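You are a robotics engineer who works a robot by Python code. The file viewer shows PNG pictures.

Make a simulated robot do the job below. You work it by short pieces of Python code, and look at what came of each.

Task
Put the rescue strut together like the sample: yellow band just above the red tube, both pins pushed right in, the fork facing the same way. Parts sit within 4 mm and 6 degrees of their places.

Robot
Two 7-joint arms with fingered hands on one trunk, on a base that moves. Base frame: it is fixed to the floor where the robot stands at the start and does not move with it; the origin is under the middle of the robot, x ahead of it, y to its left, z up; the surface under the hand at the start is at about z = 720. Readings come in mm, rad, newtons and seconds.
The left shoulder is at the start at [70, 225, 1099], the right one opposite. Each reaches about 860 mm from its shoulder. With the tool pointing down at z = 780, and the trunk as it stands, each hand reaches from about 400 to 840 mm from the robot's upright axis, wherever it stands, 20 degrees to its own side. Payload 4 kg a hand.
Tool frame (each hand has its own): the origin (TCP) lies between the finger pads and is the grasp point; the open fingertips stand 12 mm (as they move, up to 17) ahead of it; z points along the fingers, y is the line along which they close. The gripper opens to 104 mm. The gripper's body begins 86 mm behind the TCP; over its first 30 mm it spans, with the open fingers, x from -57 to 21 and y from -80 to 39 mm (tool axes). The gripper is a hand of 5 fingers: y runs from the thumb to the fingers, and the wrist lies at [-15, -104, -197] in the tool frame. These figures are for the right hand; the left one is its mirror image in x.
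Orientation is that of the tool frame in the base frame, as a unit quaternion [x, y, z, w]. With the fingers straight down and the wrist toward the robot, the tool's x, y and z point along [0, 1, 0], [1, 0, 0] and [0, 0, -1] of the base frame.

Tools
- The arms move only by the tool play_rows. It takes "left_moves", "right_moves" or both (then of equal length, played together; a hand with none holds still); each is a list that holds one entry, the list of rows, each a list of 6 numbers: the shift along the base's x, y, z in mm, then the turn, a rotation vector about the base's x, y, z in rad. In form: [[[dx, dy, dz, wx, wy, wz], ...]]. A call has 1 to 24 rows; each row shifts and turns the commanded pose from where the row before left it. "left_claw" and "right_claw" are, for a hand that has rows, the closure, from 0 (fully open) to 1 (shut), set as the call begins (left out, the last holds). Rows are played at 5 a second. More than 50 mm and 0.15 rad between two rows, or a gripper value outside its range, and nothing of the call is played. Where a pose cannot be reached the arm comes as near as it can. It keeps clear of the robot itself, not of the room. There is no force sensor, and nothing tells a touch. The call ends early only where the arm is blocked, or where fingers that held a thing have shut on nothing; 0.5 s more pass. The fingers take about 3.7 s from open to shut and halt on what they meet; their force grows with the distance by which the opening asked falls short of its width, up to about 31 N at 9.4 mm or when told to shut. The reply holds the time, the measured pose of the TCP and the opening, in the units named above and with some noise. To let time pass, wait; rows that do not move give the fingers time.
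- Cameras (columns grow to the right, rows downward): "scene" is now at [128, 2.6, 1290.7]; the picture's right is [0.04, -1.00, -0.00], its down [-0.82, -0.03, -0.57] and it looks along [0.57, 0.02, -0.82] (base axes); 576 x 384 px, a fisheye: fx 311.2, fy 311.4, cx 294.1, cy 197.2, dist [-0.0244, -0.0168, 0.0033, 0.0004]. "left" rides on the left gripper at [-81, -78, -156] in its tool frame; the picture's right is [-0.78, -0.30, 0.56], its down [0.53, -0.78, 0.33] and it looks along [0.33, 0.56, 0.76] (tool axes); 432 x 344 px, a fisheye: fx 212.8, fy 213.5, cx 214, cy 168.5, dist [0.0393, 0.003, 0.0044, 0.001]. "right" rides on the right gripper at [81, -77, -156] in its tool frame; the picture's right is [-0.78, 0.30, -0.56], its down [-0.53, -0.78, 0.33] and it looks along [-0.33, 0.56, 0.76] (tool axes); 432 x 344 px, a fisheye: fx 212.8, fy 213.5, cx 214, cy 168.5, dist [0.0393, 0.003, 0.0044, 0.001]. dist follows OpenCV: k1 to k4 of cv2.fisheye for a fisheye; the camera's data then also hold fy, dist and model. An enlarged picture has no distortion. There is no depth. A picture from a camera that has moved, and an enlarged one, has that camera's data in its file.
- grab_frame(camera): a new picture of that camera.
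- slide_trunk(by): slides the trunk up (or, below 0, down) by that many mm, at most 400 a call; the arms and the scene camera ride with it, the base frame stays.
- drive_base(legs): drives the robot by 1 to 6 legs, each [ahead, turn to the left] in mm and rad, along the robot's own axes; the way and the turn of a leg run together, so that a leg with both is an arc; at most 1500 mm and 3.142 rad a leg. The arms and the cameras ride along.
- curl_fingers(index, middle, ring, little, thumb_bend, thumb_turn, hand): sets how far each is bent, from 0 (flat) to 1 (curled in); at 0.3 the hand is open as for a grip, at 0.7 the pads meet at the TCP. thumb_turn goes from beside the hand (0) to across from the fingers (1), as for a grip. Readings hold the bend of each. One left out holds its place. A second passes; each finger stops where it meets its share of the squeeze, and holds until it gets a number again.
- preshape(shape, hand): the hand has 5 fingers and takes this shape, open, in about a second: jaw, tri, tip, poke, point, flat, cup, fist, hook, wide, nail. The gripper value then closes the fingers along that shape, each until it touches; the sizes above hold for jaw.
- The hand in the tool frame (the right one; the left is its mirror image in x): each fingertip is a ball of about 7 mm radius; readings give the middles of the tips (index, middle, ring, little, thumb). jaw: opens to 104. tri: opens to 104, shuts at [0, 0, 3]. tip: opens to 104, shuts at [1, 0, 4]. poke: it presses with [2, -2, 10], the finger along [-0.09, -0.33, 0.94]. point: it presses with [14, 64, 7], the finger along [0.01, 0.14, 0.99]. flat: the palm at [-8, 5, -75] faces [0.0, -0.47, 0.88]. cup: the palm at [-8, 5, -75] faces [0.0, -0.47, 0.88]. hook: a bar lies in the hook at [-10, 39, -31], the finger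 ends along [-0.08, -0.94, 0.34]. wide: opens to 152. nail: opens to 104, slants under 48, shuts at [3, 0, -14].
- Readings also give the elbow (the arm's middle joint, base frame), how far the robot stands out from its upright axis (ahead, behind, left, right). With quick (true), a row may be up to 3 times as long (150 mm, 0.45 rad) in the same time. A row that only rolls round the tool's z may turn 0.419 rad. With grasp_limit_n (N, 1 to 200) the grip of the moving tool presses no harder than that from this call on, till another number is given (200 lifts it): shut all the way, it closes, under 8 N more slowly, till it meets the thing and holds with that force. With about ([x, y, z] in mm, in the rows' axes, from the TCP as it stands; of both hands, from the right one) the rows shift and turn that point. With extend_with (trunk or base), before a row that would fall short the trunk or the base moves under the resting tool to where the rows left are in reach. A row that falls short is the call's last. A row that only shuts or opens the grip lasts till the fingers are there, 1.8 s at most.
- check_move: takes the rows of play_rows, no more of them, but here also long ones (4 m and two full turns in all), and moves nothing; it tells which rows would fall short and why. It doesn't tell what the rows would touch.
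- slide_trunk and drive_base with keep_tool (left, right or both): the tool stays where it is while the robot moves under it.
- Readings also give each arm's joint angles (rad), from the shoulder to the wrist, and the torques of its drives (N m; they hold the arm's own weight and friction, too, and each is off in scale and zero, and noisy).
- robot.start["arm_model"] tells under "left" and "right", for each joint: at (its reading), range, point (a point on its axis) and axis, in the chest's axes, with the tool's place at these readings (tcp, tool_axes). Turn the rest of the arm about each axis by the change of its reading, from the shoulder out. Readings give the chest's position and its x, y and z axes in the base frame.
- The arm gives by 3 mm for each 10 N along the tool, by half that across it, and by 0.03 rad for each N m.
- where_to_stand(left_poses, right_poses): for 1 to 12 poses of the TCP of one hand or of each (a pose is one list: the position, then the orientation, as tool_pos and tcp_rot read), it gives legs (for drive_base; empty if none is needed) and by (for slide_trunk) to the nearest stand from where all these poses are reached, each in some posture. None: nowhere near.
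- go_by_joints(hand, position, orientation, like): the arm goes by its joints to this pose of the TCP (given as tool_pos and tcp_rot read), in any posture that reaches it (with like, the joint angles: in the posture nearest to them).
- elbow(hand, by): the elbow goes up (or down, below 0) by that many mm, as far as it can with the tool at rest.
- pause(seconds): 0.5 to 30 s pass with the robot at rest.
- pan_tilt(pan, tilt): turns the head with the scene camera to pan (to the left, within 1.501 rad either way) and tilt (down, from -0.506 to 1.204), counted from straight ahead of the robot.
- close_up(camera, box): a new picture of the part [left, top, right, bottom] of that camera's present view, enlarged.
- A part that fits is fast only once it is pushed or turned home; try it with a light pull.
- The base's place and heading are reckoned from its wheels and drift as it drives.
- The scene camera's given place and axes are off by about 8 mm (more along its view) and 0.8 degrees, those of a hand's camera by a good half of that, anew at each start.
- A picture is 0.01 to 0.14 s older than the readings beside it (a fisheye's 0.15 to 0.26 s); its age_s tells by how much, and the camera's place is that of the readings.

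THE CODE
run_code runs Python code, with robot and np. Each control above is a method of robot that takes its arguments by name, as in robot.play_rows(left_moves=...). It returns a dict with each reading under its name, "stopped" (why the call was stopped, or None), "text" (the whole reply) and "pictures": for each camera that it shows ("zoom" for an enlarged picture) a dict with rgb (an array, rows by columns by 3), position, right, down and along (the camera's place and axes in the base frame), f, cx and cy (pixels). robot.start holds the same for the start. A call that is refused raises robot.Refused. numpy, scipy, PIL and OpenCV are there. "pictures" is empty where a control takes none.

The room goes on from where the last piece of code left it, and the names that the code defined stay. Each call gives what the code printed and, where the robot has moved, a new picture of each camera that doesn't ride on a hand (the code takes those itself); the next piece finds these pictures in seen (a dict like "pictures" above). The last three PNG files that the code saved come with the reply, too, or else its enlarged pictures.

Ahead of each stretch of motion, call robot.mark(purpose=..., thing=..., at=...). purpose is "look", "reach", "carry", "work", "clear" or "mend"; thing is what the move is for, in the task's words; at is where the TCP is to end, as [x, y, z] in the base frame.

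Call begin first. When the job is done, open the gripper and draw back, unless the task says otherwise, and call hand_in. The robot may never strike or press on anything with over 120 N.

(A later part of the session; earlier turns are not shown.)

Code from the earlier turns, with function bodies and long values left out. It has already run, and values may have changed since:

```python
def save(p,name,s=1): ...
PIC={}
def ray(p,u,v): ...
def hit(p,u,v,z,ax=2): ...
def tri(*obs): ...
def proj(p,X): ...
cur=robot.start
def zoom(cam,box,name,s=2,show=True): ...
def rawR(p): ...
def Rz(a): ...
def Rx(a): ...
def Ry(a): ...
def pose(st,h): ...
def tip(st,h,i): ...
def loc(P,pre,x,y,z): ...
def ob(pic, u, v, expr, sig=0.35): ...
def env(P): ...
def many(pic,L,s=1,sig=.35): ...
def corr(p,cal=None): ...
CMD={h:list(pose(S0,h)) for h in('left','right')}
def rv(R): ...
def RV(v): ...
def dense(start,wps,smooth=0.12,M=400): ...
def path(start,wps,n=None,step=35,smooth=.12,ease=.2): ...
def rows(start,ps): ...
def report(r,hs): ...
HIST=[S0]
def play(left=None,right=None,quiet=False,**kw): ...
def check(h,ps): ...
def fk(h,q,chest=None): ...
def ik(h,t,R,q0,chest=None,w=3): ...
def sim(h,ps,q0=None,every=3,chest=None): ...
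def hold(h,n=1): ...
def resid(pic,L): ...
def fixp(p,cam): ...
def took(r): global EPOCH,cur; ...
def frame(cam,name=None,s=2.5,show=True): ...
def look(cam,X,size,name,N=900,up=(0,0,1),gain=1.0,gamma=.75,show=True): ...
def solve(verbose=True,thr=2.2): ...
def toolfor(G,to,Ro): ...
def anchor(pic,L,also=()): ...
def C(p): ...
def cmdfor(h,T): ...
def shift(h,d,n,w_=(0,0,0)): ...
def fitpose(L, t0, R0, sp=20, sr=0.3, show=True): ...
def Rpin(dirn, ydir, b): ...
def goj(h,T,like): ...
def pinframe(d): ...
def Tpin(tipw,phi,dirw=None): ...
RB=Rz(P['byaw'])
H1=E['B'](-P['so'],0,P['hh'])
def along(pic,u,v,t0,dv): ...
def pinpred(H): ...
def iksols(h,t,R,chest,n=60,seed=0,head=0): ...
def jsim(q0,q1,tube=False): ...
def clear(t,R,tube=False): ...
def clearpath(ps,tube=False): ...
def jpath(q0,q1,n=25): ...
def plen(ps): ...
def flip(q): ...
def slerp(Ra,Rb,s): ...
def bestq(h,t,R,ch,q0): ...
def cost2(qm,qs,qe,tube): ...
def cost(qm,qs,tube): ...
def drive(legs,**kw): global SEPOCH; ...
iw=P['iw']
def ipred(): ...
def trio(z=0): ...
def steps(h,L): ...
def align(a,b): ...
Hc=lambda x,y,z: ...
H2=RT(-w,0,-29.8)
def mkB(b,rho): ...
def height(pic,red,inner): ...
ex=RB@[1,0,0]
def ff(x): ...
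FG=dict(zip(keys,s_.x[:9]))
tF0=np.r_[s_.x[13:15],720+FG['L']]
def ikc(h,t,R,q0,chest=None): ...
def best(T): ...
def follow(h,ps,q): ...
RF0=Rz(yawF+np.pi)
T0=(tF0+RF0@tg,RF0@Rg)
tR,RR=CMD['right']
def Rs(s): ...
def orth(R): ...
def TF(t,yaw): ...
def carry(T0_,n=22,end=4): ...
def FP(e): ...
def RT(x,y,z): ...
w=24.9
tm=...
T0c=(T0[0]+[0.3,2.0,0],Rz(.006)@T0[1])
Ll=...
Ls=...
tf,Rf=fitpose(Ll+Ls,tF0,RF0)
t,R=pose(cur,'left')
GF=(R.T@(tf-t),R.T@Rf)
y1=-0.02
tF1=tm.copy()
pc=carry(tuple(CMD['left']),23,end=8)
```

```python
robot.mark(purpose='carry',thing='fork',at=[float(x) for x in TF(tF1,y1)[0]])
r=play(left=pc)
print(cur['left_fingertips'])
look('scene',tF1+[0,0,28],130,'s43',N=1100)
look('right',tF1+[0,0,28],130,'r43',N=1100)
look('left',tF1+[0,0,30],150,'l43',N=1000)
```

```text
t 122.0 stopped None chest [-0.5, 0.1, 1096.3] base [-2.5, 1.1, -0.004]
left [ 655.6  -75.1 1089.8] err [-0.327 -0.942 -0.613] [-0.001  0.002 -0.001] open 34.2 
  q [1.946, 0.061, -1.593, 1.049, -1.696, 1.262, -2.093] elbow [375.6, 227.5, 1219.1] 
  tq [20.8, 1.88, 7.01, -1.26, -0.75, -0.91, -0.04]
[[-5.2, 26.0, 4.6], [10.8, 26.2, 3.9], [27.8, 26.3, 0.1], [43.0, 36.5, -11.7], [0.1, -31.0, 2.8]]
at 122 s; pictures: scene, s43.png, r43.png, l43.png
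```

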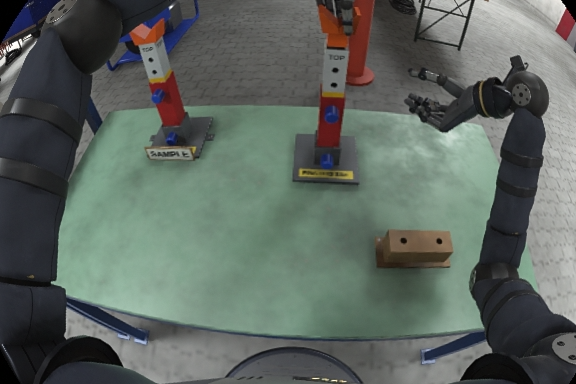

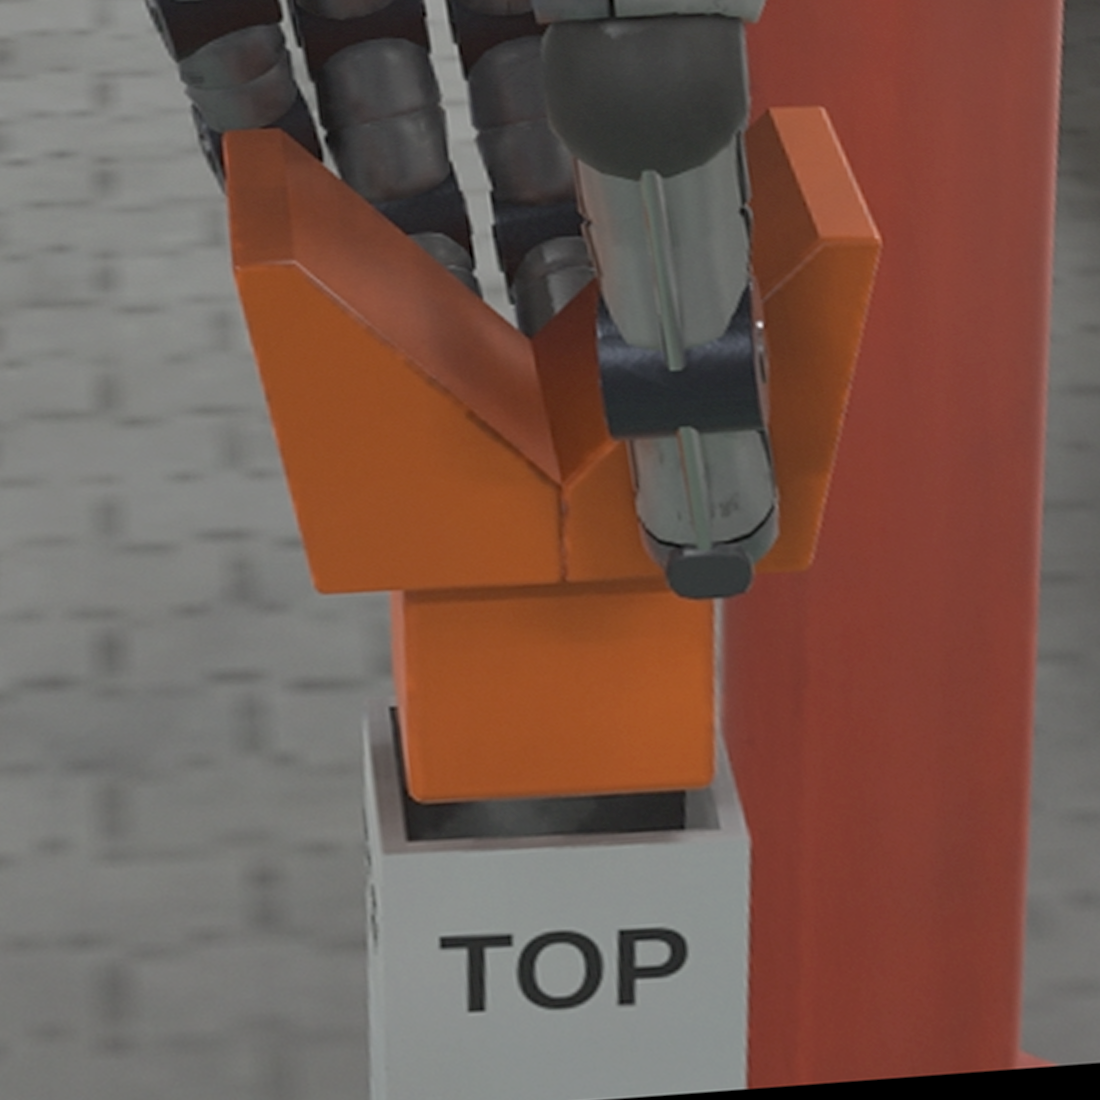

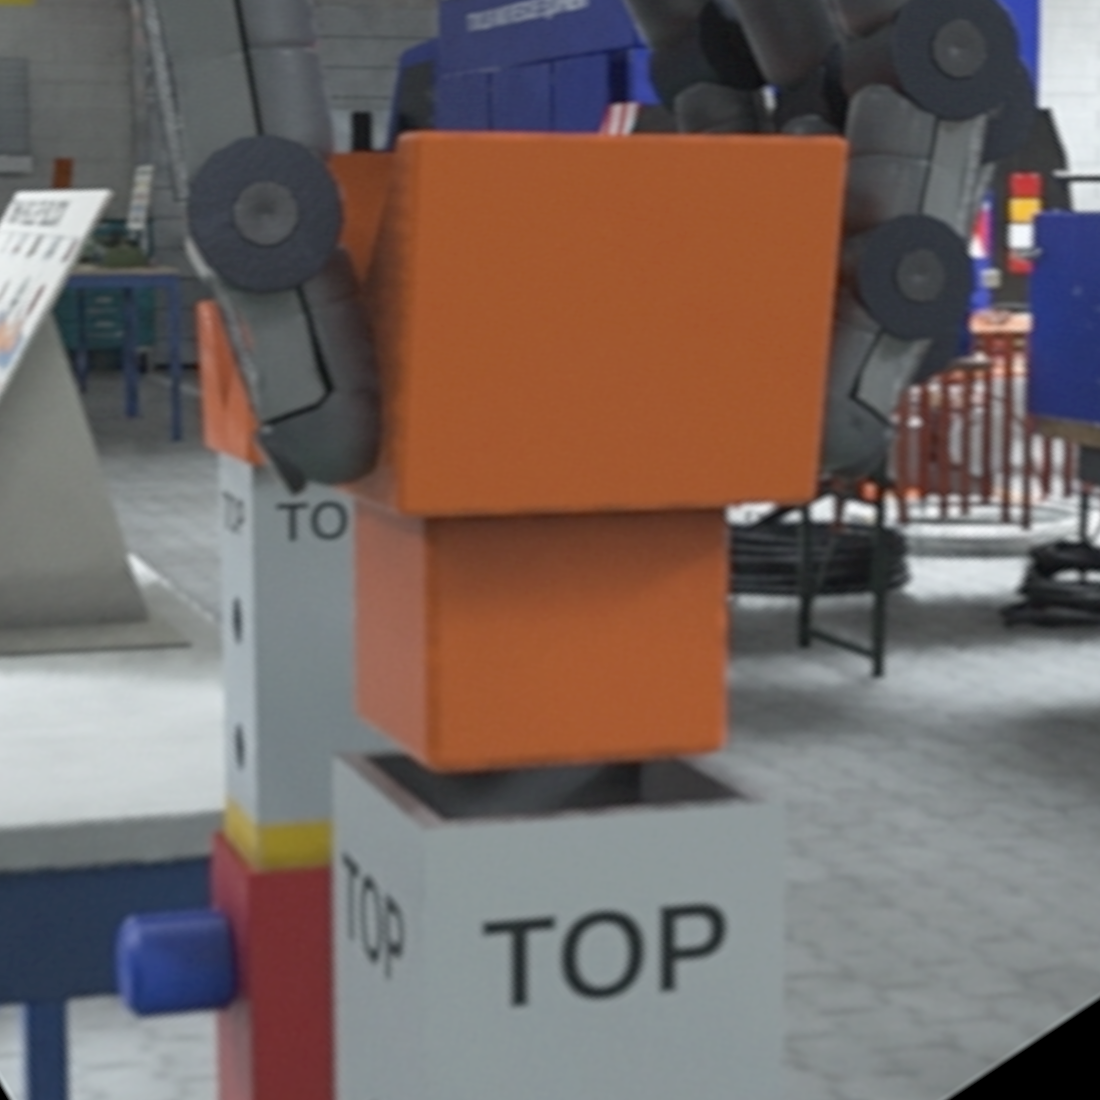

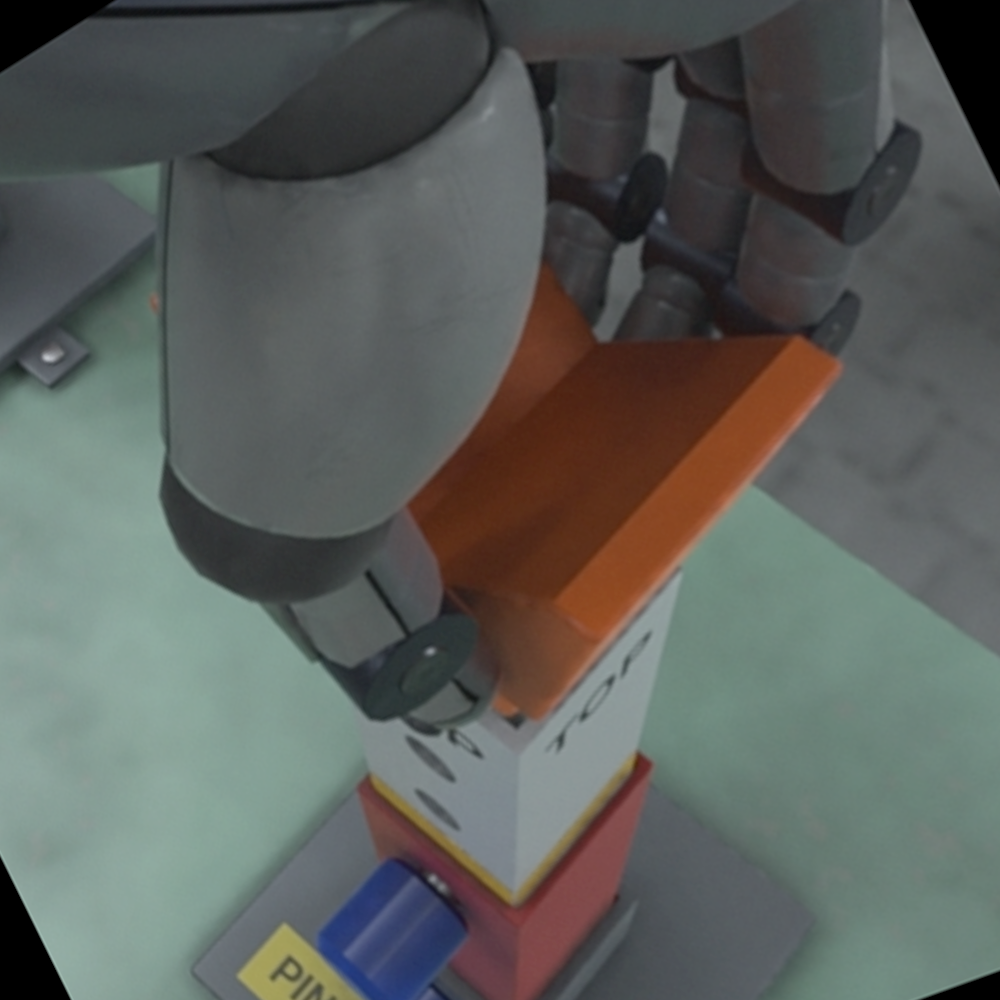

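```python
Rm0=Rz(-0.02)
def M(x,y,z=0): return tF1+Rm0@[x,y,z]
anchor('s43',[(362,699,M(iw,iw)),(383,855,M(-iw,iw)),(751,840,M(-iw,-iw))])
anchor('r43',[(332,755,M(-iw,iw)),(424,828,M(-iw,-iw)),(783,804,M(iw,-iw))])
Ls=[('s43',u,v,FP(e)) for u,v,e in[(221,130,'a,c,h'),(278,127,'a,d,h'),(233,267,'-a,c,h'),(298,264,'-a,d,h'),(770,107,'a,-d,h'),(825,105,'a,-c,h'),(822,243,'-a,-d,h'),(884,241,'-a,-c,h'),(563,487,'-a,0,v'),(531,341,'a,0,v'),(317,594,'-a,b,0'),(811,570,'-a,-b,0'),(411,804,'-s,s,-L'),(715,789,'-s,-s,-L')]]
Lr=[('r43',u,v,FP(e)) for u,v,e in[(405,130,'-a,-c,h'),(849,137,'a,-c,h'),(398,515,'-a,-b,0'),(817,502,'a,-b,0'),(430,773,'-s,-s,-L'),(726,753,'s,-s,-L'),(356,719,'-s,s,-L')]]
t,R=pose(cur,'left')
tf,Rf=fitpose(Ls+Lr,t+R@GF[0],R@GF[1]); print(tf-tF1,rv(Rf@Rm0.T),'spigot end',tf+Rf@[0,0,-FG['L']]-tF1)
print(tri((C('s43'),715,789),(C('r43'),430,773))[0]-tF1,tri((C('s43'),411,804),(C('r43'),356,719))[0]-tF1)
```

```text
s43 shift [0.234 0.054 0.448] spread [0.24 0.01 0.24]
r43 shift [ 0.151 -0.191 -0.56 ] spread [0.14 0.26 0.16]
res mm [0.58 0.49 0.24 0.47 0.34 0.31 0.1  0.3  0.09 0.35 0.32 0.46 0.34 0.23 1.01 0.29 0.12 0.46 0.62 0.46 0.51] sd [0.125 0.096 0.082 0.002 0.003 0.003]
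[-1.61   0.512 35.125] [-0.016  0.004 -0.006] spigot end [-1.736  0.055  5.714]
[-19.782 -17.19    5.67 ] [-18.683  18.304   5.088]
at 122 s; pictures: none, as the robot has not moved
```

```python
GF=(R.T@(tf-t),R.T@Rf)
def TFk(z,off=(0,0)): return cmdfor('left',toolfor(GF,tF1+[off[0],off[1],z],Rm0))
T=TFk(FG['L']+1.2,(0,-0.2))
ps=path(CMD['left'],[T],n=3); r=play(left=ps+[ps[-1]])
look('scene',tF1+[-10,0,8],70,'s44',N=900)
look('right',tF1+[0,-10,8],80,'r44',N=900)
t,R=pose(cur,'left'); print('pred',t+R@(GF[0]+GF[1]@[0,0,-FG['L']])-tF1)
```

```text
t 123.1 stopped None chest [-0.4, 0.3, 1096.3] base [-2.5, 1.1, -0.004]
left [ 657.8  -74.8 1083.5] err [ 0.221  0.267 -2.163] [-0.001 -0.001  0.002] open 33.5 
  q [1.943, 0.049, -1.607, 1.045, -1.71, 1.262, -2.082] elbow [372.4, 223.7, 1220.5] 
  tq [20.64, 1.92, 6.79, -1.27, -0.79, -0.8, -0.1]
pred [ 0.609  1.001 -0.357]
at 123 s; pictures: scene, s44.png, r44.png
```

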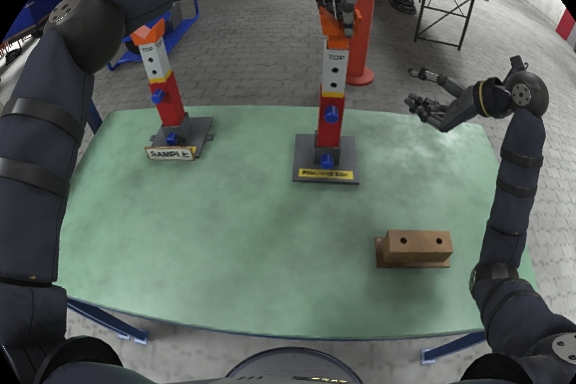

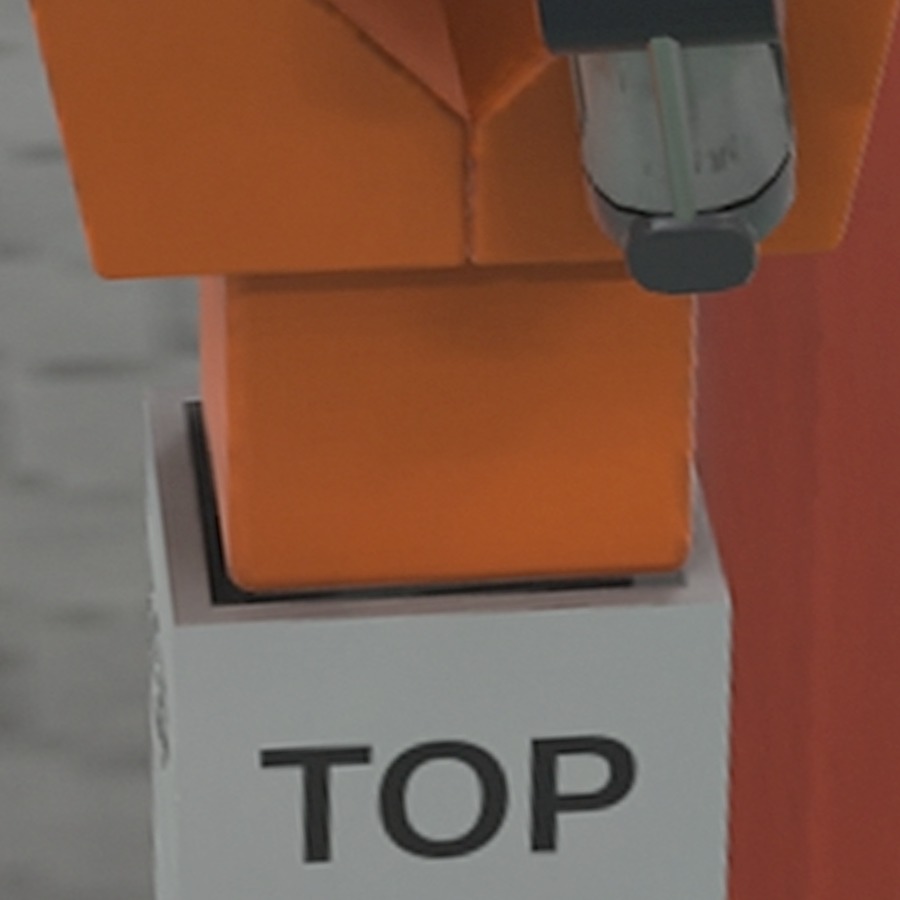

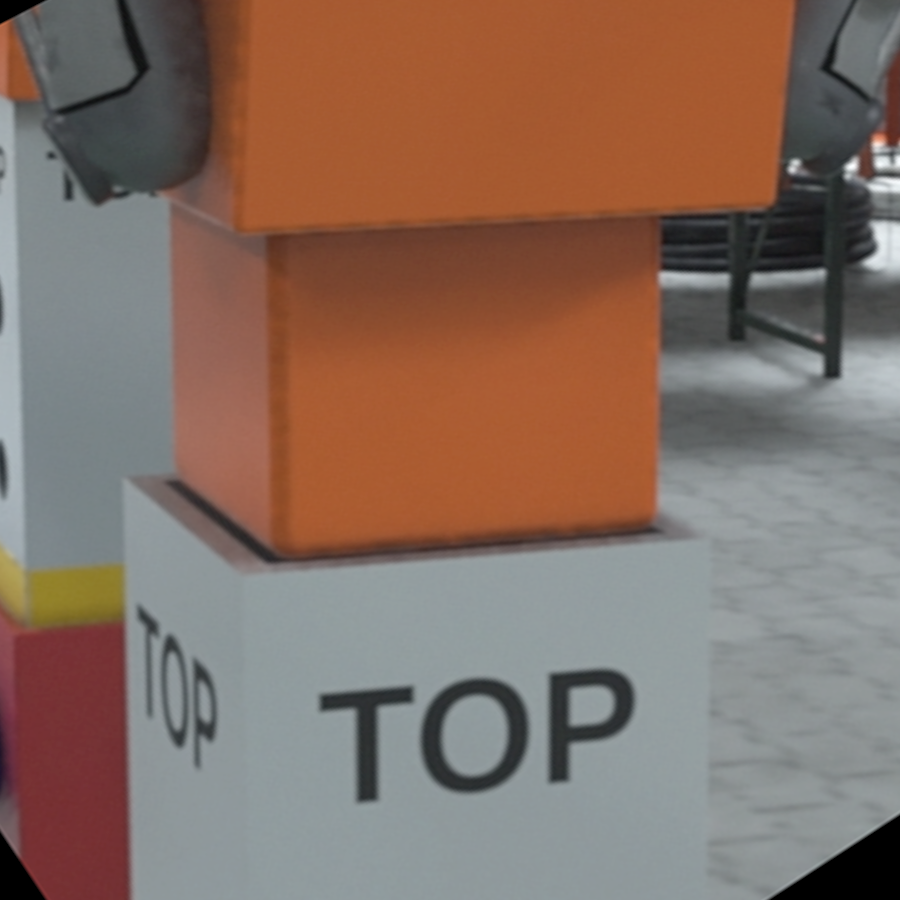

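```python
r=play(left=steps('left',[[0,0.8,0],[0,0.8,-1.5],[0,0.8,-4],[0,0.8,-7],[0,0.8,-8]]))
look('scene',tF1+[-10,0,8],70,'s45',N=900)
look('right',tF1+[0,-10,8],80,'r45',N=900)
t,R=pose(cur,'left'); print('pred',t+R@(GF[0]+GF[1]@[0,0,-FG['L']])-tF1)
```

```text
t 125.0 stopped None chest [-0.4, 0.1, 1096.3] base [-2.5, 1.1, -0.004]
left [ 657.4  -74.5 1076.4] err [-0.179 -0.233 -1.263] [-0.001 -0.001  0.002] open 33.5 
  q [1.934, 0.056, -1.614, 1.061, -1.719, 1.253, -2.07] elbow [380.4, 222.5, 1211.9] 
  tq [20.19, 1.63, 7.1, -1.77, -0.76, -0.78, -0.15]
pred [ 0.209  1.301 -7.457]
at 125 s; pictures: scene, s45.png, r45.png
```

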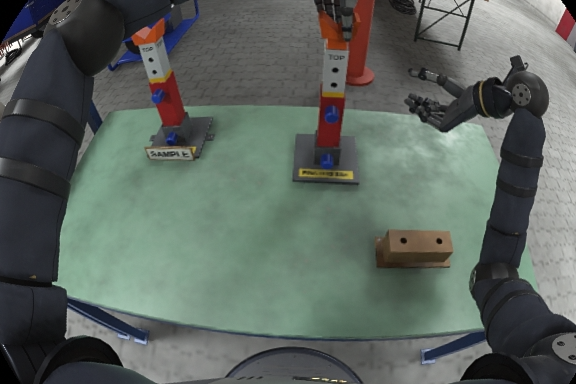

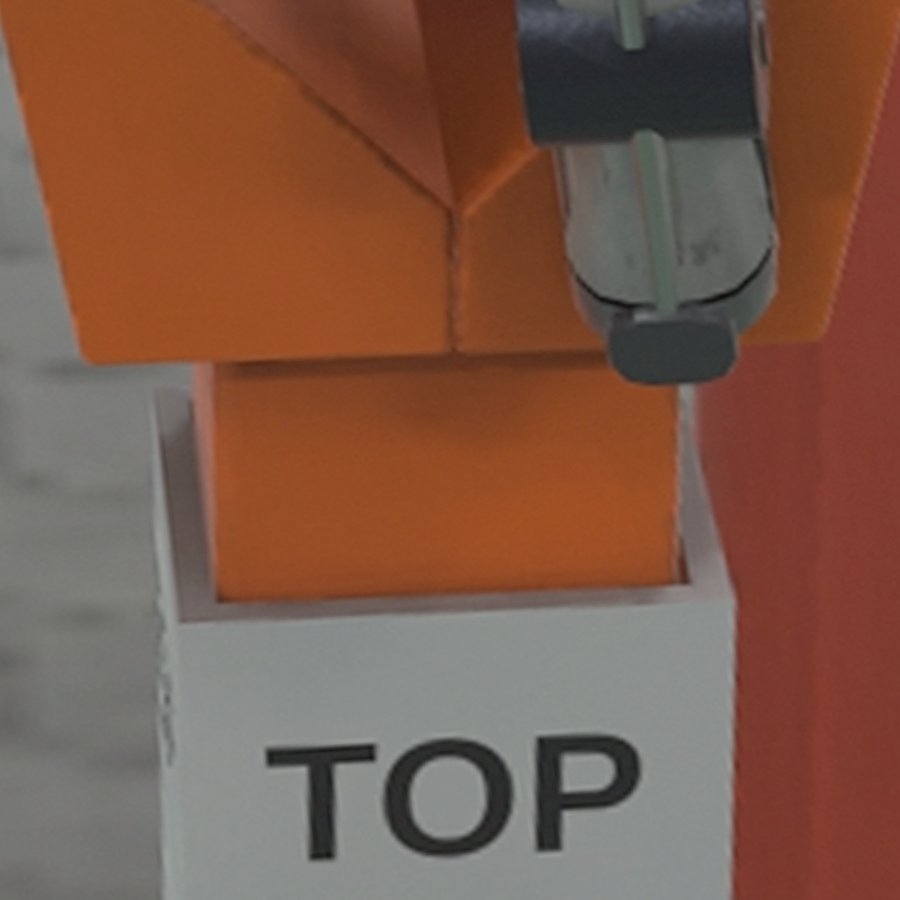

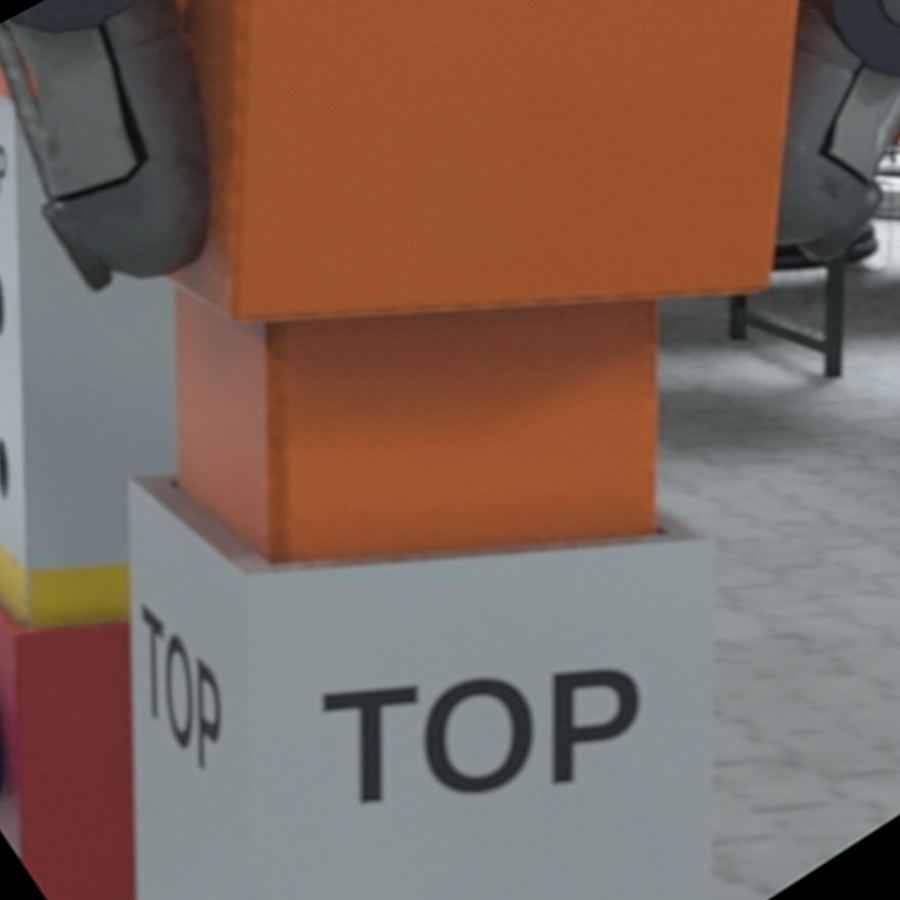

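```python
def wrench(h,st,ref):
    q=np.array(st[h+'_joint angles']); t_,R_,pts,axs=fk(h,q)
    J=np.array([np.r_[np.cross(a,(t_-p)/1000),a] for p,a in zip(pts,axs)])
    dt=np.array(st[h+'_joint torques'])-ref[h+'_joint torques']
    W=np.diag(1/np.array([.5,.5,.3,.3,.08,.08,.05]))
    A=np.r_[W@J,np.c_[np.zeros((3,3)),np.eye(3)/.15]]
    return np.linalg.lstsq(A,np.r_[W@dt,0,0,0],rcond=None)[0]
def at(tt): return min(HIST,key=lambda h:abs(h['time']-tt))
for tt in (37.7,38.4,39.4): print(tt,at(tt)['right_tool_pos'],at(tt)['chest position'],wrench('right',at(tt),at(40.5)).round(2))
print(at(40.5)['right_tool_pos'])
for tt in (102.9,104.8,106.2): print(tt,at(tt)['right_tool_pos'],at(tt)['chest position'],wrench('right',at(tt),at(108)).round(2), wrench('left',at(tt),at(108)).round(1)[:3])
```

```text
37.7 [606.2, -58.1, 763.9] [-0.1, -0.9, 1098.4] [ 3.33  3.92  1.26 -0.07  0.04  0.05]
38.4 [608.0, -58.6, 762.9] [-1.6, -0.1, 1098.1] [10.48  4.38  0.43 -0.04  0.03  0.03]
39.4 [606.9, -58.1, 763.1] [0.7, -0.8, 1099.3] [-4.3   2.77  1.52 -0.04 -0.09 -0.08]
[605.9, -57.0, 764.1]
102.9 [611.3, -65.0, 903.0] [-0.2, -0.3, 1097.2] [-0.34  0.73  0.94 -0.04  0.01 -0.03] [-0.9  0.6  2.8]
104.8 [615.5, -66.5, 903.5] [-2.1, -0.3, 1096.7] [ 7.55  4.91 -1.88 -0.05  0.09  0.  ] [-3.7 -1.6  2.8]
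106.2 [611.1, -65.0, 902.0] [-0.6, -0.1, 1096.7] [-2.42  3.84 -0.31 -0.03 -0.06 -0.05] [-0.2 -0.3  3. ]
at 125 s; pictures: none, as the robot has not moved
```

```python
Rk=Rz(.2)@RR; dk=Rk.T@ex
K=H2+RB@[-17.5,1,-0.3]+[0.5,0.8,1.0]
Tk=(K-Rk@(np.array([-1.1,0,4.7])+1.8*dk),Rk)
pR=path(CMD['right'],[(Tk[0]-45*Rk[:,2],Rk),Tk],n=11); pR.append(pR[-1])
pLf=shift('left',[0,0,-16.5],6)
check('right',pR); print(Tk[0])
robot.mark(purpose='mend',thing='upper pin',at=[float(x) for x in Tk[0]])
r=play(left=pLf,right=pR)
t,R=pose(cur,'left'); print('fork gap',t+R@GF[0]-tF1)
for i in (0,1,4): print(RB.T@(tip(cur,'right',i)-H2))
look('scene',H2+[-10,0,5],130,'s46',N=900)
look('right',H2+[-15,0,0],130,'r46',N=900)
look('left',H2+[-15,0,0],110,'l46',N=900)
```

```text
every row is in reach
right fingertips at the last pose, as now bent (base frame): [[620.0, -75.0, 874.0], [609.0, -61.0, 870.0], [550.0, -76.0, 910.0], [537.0, -72.0, 909.0], [608.0, -52.0, 937.0]]
[607.923 -62.444 903.484]
t 127.7 stopped None chest [-0.4, 0.2, 1096.1] base [-2.5, 1.1, -0.004]
left [ 657.6  -74.8 1060.2] err [ 0.021 -0.533 -0.963] [-0.001 -0.001  0.002] open 33.5 
  q [1.913, 0.072, -1.628, 1.1, -1.74, 1.232, -2.04] elbow [378.9, 229.5, 1209.9] 
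  tq [20.45, 1.41, 7.22, -1.54, -0.77, -0.78, -0.15]
right [606.8 -61.9 904.1] err [-1.123  0.544  0.616] [-0.001  0.002  0.001] open 51.6 
  q [0.452, 0.079, -0.305, 1.986, 0.307, -1.527, 2.8] elbow [230.1, -242.6, 808.7] 
  tq [13.37, -1.27, 2.14, 6.41, -0.07, 0.79, 0.12]
fork gap [0.336 1.001 5.758]
[-11.338 -13.43  -28.21 ]
[-22.448   0.202 -33.366]
[-23.525   9.07   34.907]
at 128 s; pictures: scene, s46.png, r46.png, l46.png
```

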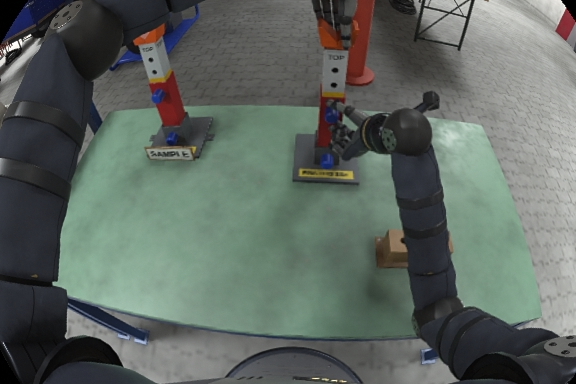

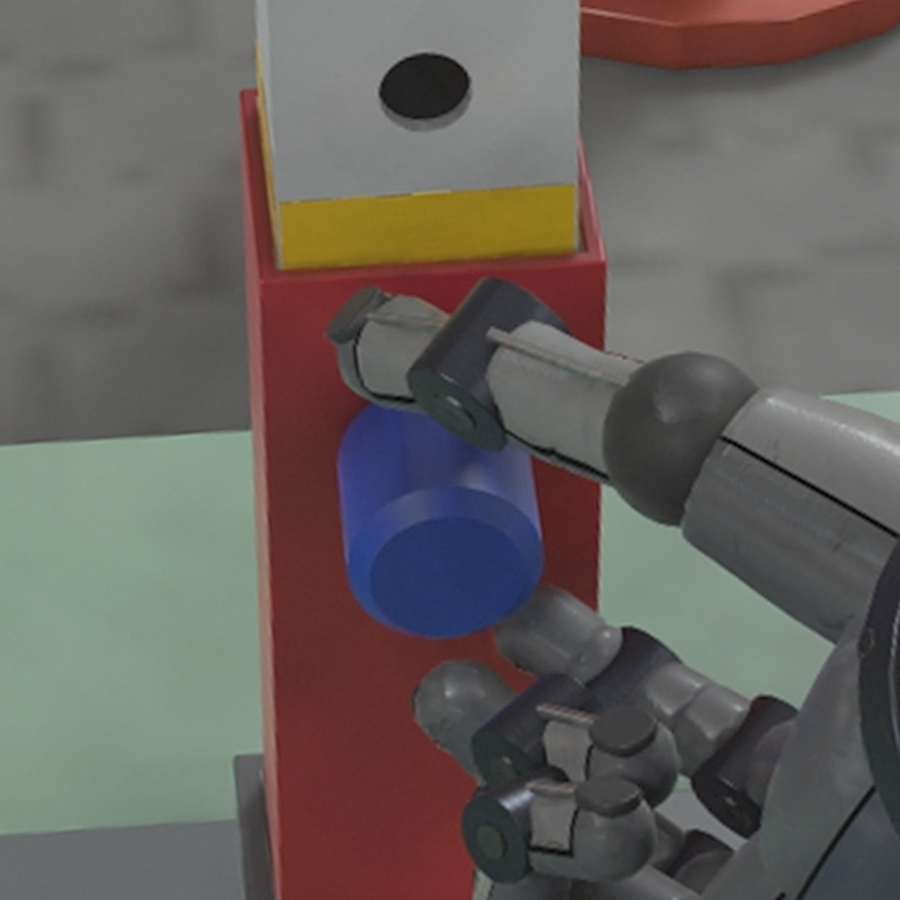

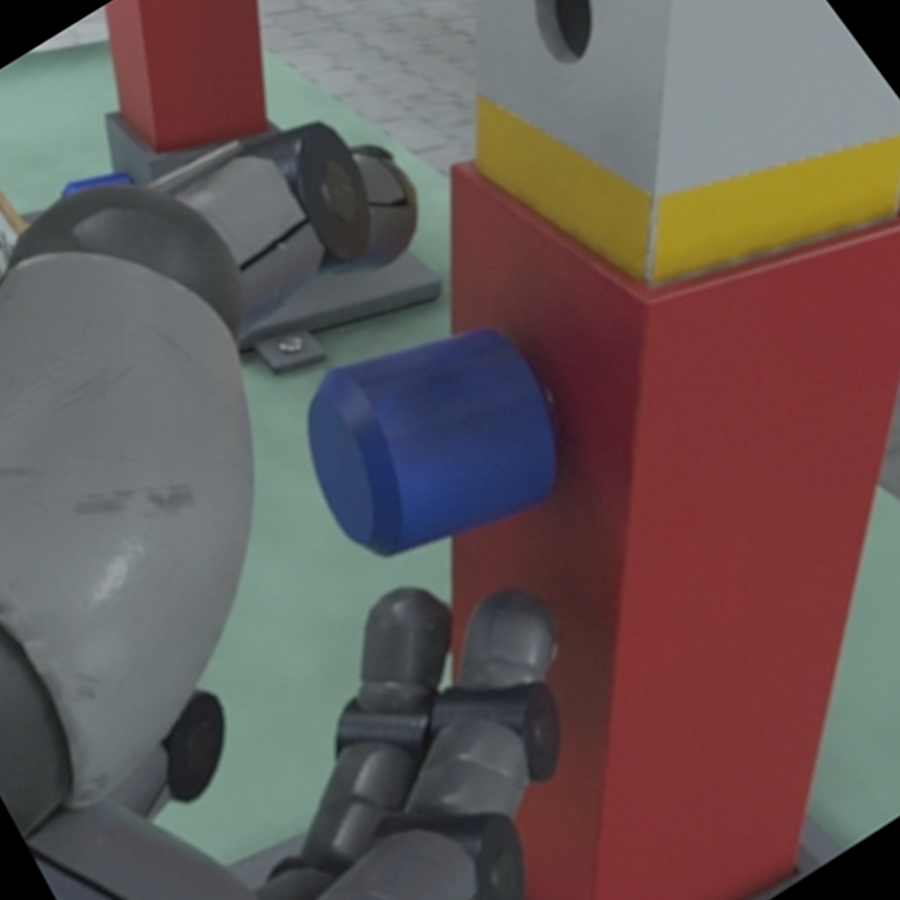

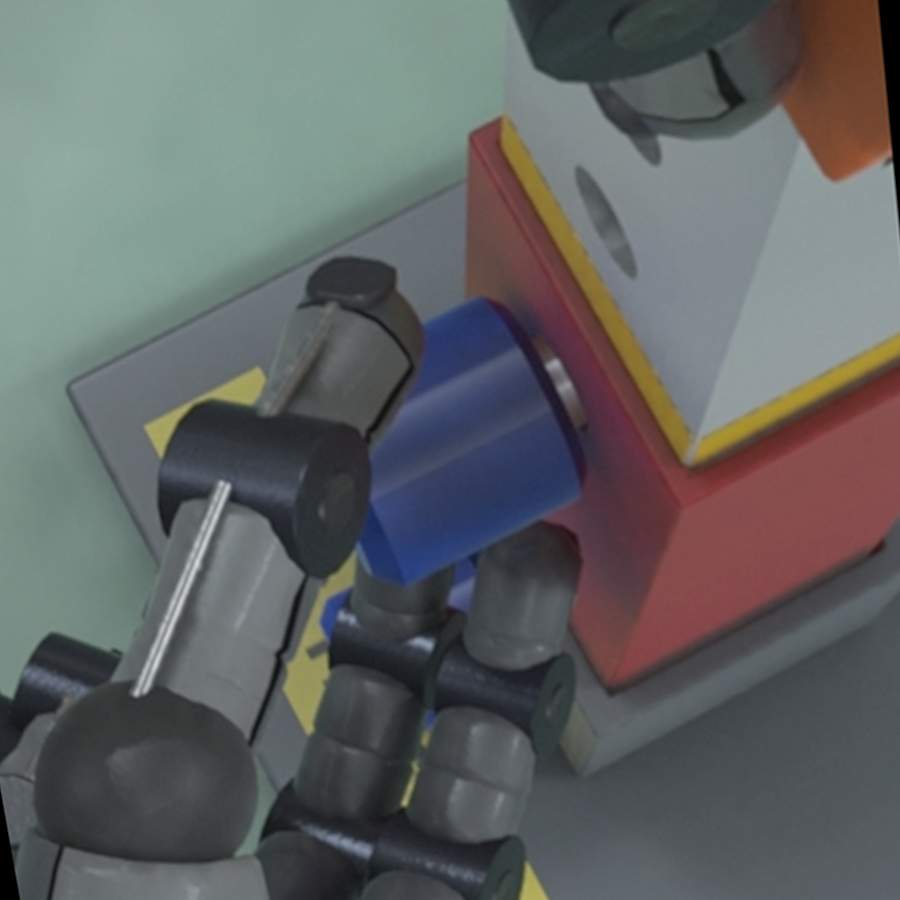

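```python
anchor('r46',[(451,168,RT(-w,w,0)),(645,304,RT(-w,-w,0))])
anchor('s46',[(261,284,RT(-w,w,0)),(607,261,RT(-w,-w,0))])
anchor('l46',[(469,135,RT(-w,w,0)),(683,508,RT(-w,-w,0))])
print('index',tri((C('s46'),543,632),(C('r46'),512,636),(C('l46'),530,572)))
print('knob',tri((C('s46'),446,576),(C('r46'),341,478))[0]-H2,H2)
ref46=cur
r=play(right=hold('right'),right_claw=0.86)
for i in (0,1,4): print(RB.T@(tip(cur,'right',i)-H2))
print(cur['right_fingertips'],wrench('right',cur,ref46).round(2))
look('right',H2+[-15,0,0],130,'r47',N=900)
look('left',H2+[-15,0,0],90,'l47',N=900)
```

```text
r46 shift [ 0.319 -0.909 -1.058] spread [0.5 0.5]
s46 shift [ 0.05  -1.056  0.237] spread [0.22 0.22]
l46 shift [-1.226 -0.303 -0.27 ] spread [0.18 0.18]
index (array([617.554, -75.237, 873.804]), [0.5, 0.4, 0.2])
knob [-30.782   1.832  -1.361] [629.663 -60.841 902.071]
t 129.2 stopped None chest [-0.4, 0.6, 1097.7] base [-2.4, 1.1, -0.004]
right [608.2 -62.3 903.2] err [ 0.277  0.144 -0.284] [-0.004  0.002 -0.   ] open 19.7 
  q [0.452, 0.079, -0.305, 1.984, 0.305, -1.527, 2.8] elbow [230.1, -242.6, 808.7] 
  tq [13.54, -2.28, 1.22, 7.27, 0.27, 1.22, 0.04]
[-11.71   -9.752 -11.953]
[-24.304   5.023 -18.407]
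[-21.356   3.636  17.754]
[[8.8, 15.4, 3.7], [-11.6, 16.9, 4.1], [-25.2, -6.9, -60.7], [-35.4, -7.2, -67.2], [0.1, -17.4, 1.9]] [-0.18  2.24  1.25 -0.02 -0.09 -0.06]
at 129 s; pictures: scene, r47.png, l47.png
```

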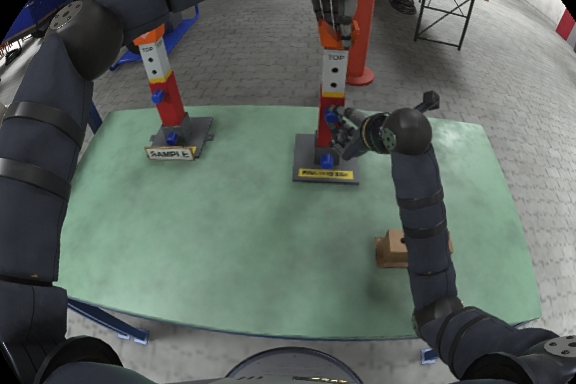

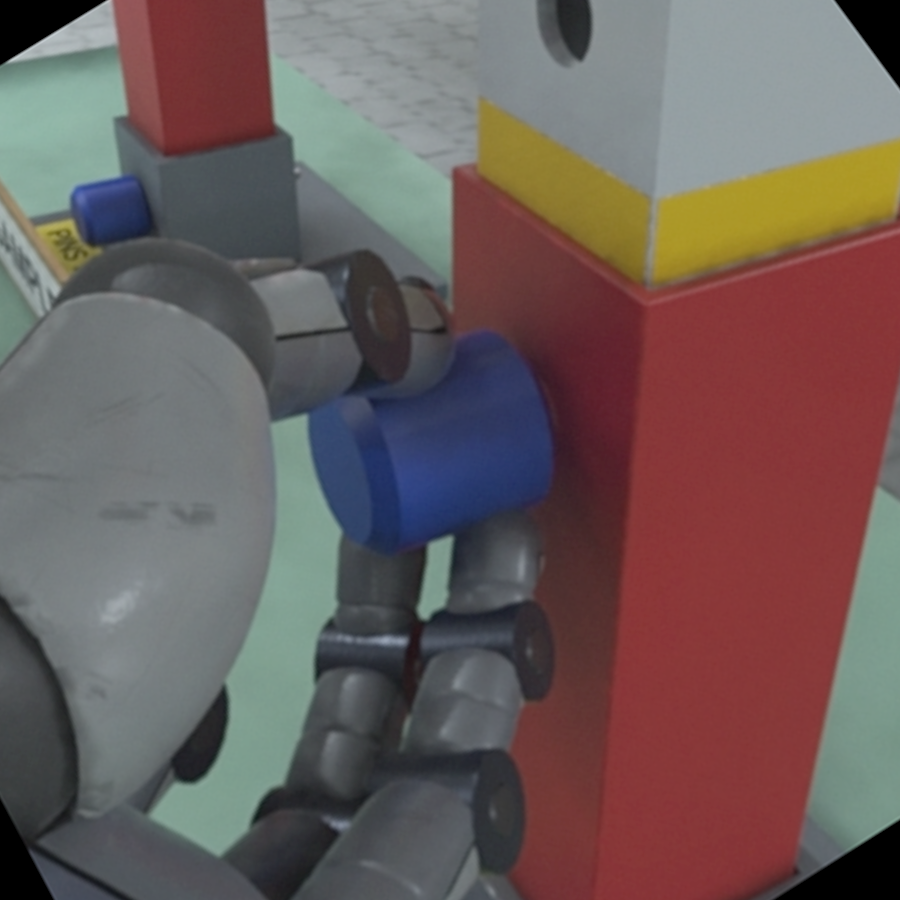

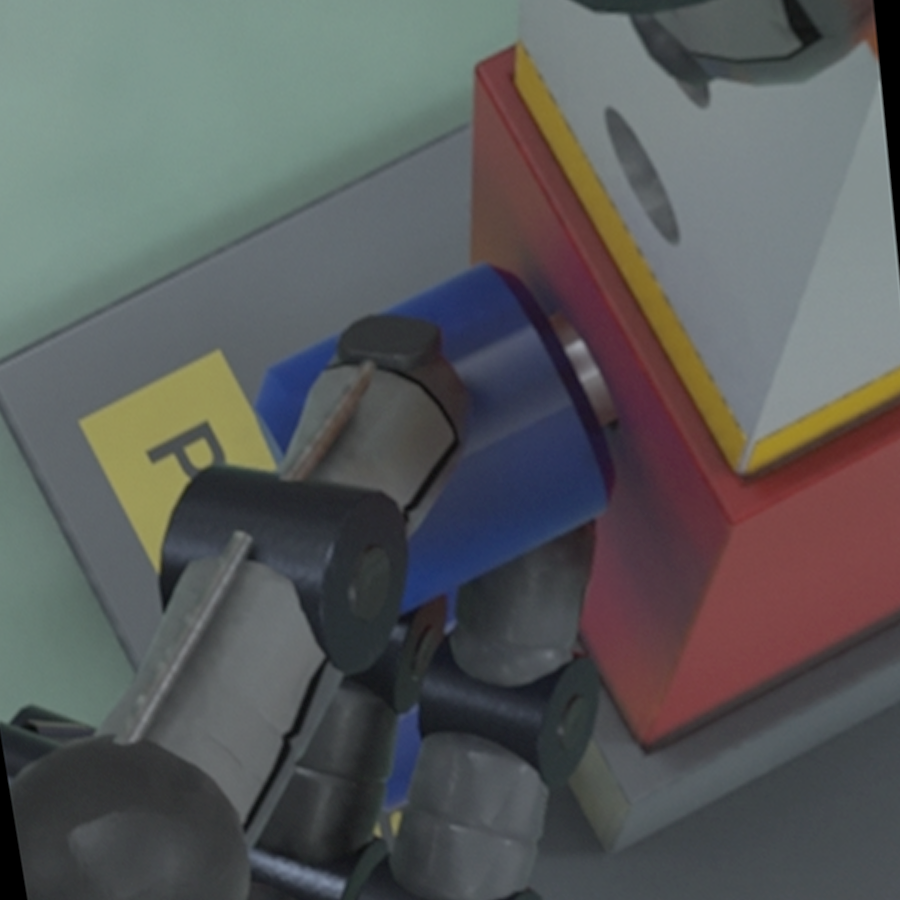

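```python
c47=[CMD['right'][0].copy(),CMD['right'][1].copy()]
def px(L): return [(c47[0]+ex*s+[0,-0.7,-0.7],c47[1]) for s in L]
robot.mark(purpose='work',thing='upper pin',at=[float(x) for x in c47[0]+ex*3.3])
r=play(right=px([-3,-7,-5,0,4,8,11,13.5,13.5]))
print(cur['right_fingertips'],wrench('right',cur,ref46).round(2),wrench('left',cur,ref46).round(2)); report(r,['left'])
look('right',H2+[-15,0,-30],200,'r48',N=900)
look('left',H2+[-15,0,0],90,'l48',N=900)
look('scene',H1+[-10,0,5],130,'s48_low',N=900)
```

```text
t 131.4 stopped None chest [-2.5, 0.7, 1097.4] base [-2.6, 1.1, -0.004]
right [614.1 -63.8 902.4] err [-7.321 -0.417 -0.384] [-0.     0.01   0.005] open 21.1 
  q [0.468, 0.073, -0.291, 1.95, 0.321, -1.522, 2.782] elbow [233.5, -242.9, 813.3] 
  tq [18.64, -1.17, 4.27, 4.9, -1.61, 3.52, 0.24]
[[8.3, 14.6, 2.5], [-9.6, 17.2, 3.1], [-25.3, -4.4, -65.8], [-37.6, -6.3, -70.1], [-1.8, -19.3, 1.7]] [20.8   2.84  1.94 -0.12 -0.04  0.02] [-6.83  0.49  1.04 -0.09  0.05  0.09]
t 131.4 stopped None chest [-2.5, 0.7, 1097.4] base [-2.6, 1.1, -0.004]
left [ 657.   -75.  1060.1] err [-0.579 -0.733 -1.063] [ 0.001 -0.008  0.002] open 33.6 
  q [1.911, 0.072, -1.63, 1.098, -1.745, 1.225, -2.042] elbow [380.5, 230.3, 1205.8] 
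  tq [20.54, 0.1, 8.28, 0.1, 0.35, -0.28, -0.08]
at 131 s; pictures: scene, r48.png, l48.png, s48_low.png
```

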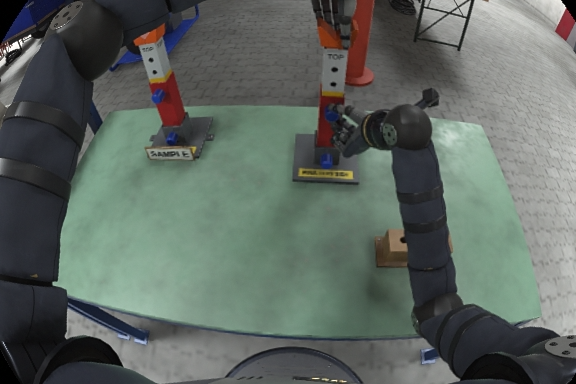

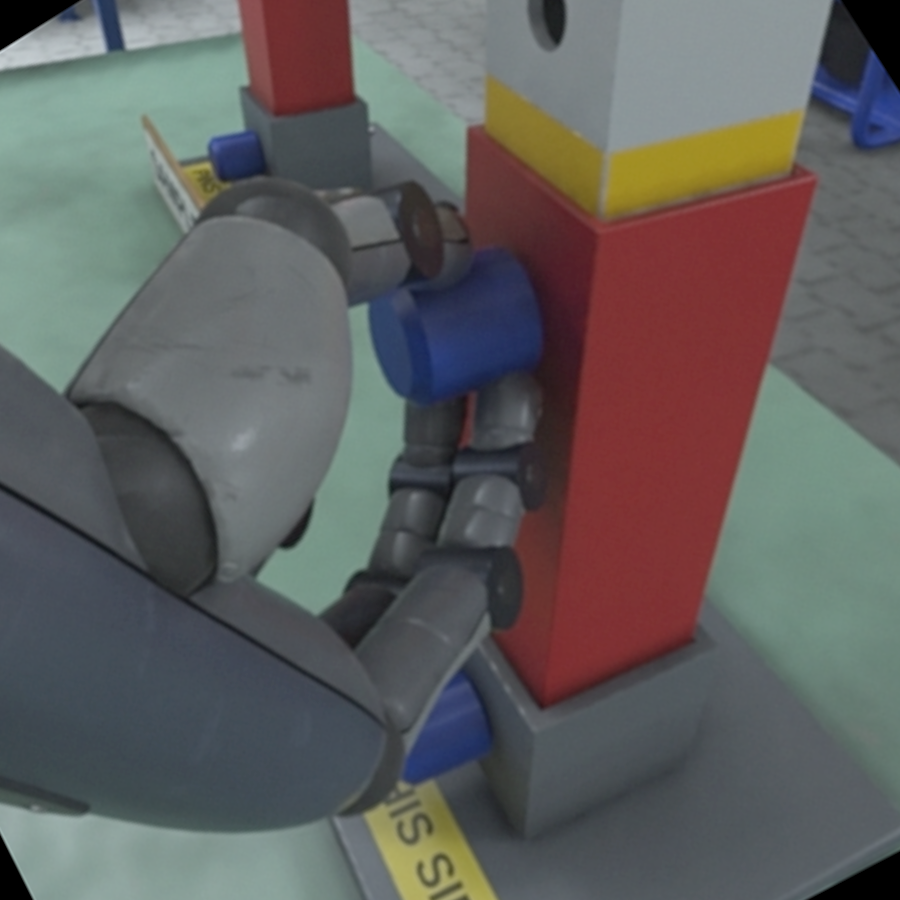

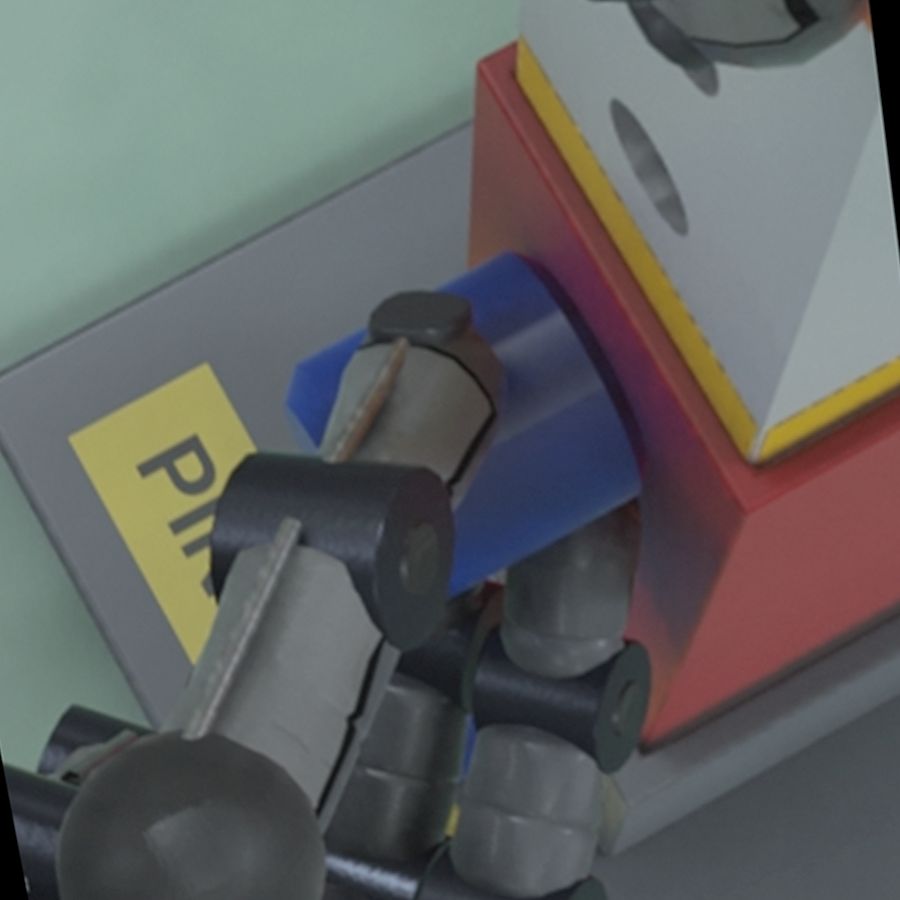

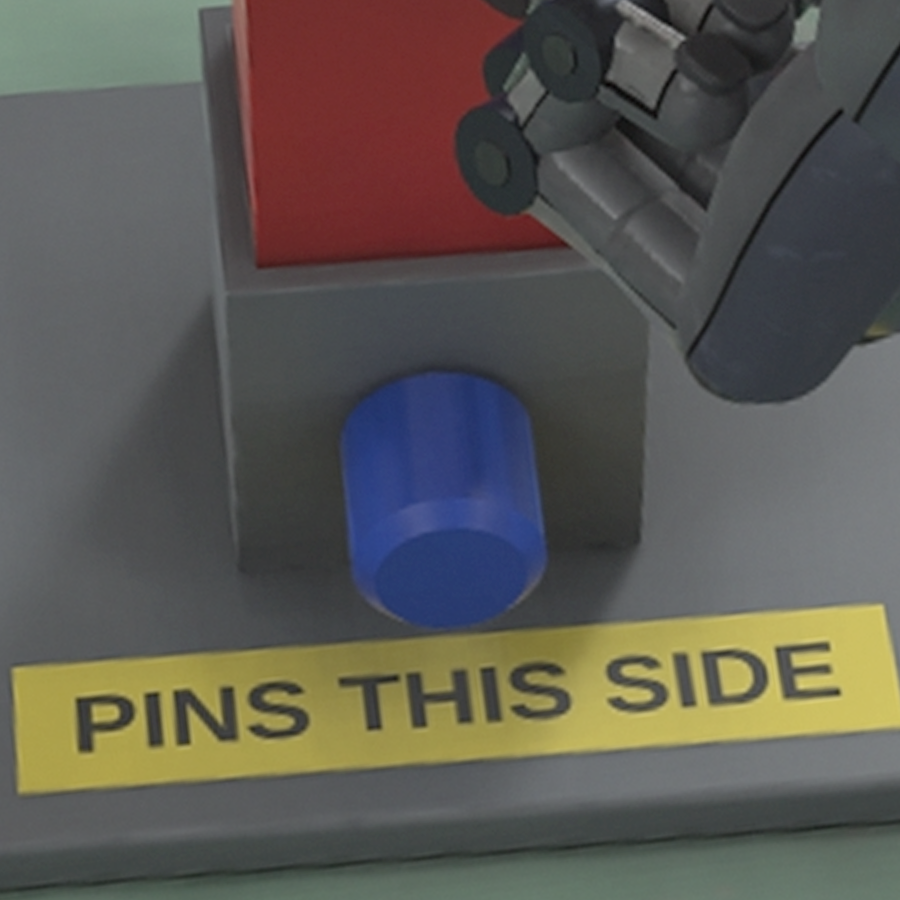

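```python
r=play(right=px([9,4,0.5,0,0]))
print(cur['right_fingertips'],wrench('right',cur,ref46).round(2),wrench('left',cur,ref46).round(2)); report(r,['left'])
look('right',H2+[-15,0,0],130,'r49',N=900)
look('left',H2+[-15,0,0],90,'l49',N=900)
```

```text
t 132.6 stopped None chest [0.2, 0.6, 1097.7] base [-2.4, 1.1, -0.004]
right [608.5 -63.1 902.5] err [ 0.577  0.044 -0.284] [-0.003  0.003  0.001] open 19.9 
  q [0.454, 0.082, -0.307, 1.981, 0.309, -1.525, 2.803] elbow [229.4, -247.9, 810.0] 
  tq [14.74, -3.12, 1.14, 7.69, 0.34, 1.18, 0.03]
[[9.4, 15.7, 3.1], [-9.2, 18.0, 4.4], [-25.3, -4.4, -65.8], [-37.6, -6.3, -70.1], [-0.2, -17.4, 2.5]] [-1.23  2.34  2.53 -0.09  0.02 -0.1 ] [ 0.07 -0.4   0.04  0.06 -0.01  0.04]
t 132.6 stopped None chest [0.2, 0.6, 1097.7] base [-2.4, 1.1, -0.004]
left [ 657.8  -74.5 1058.9] err [ 0.221 -0.233 -2.263] [ 0.002 -0.001  0.002] open 33.6 
  q [1.913, 0.072, -1.628, 1.1, -1.74, 1.232, -2.04] elbow [378.6, 230.7, 1208.6] 
  tq [20.38, 0.83, 7.36, -1.6, -0.8, -0.79, -0.14]
at 133 s; pictures: scene, r49.png, l49.png
```

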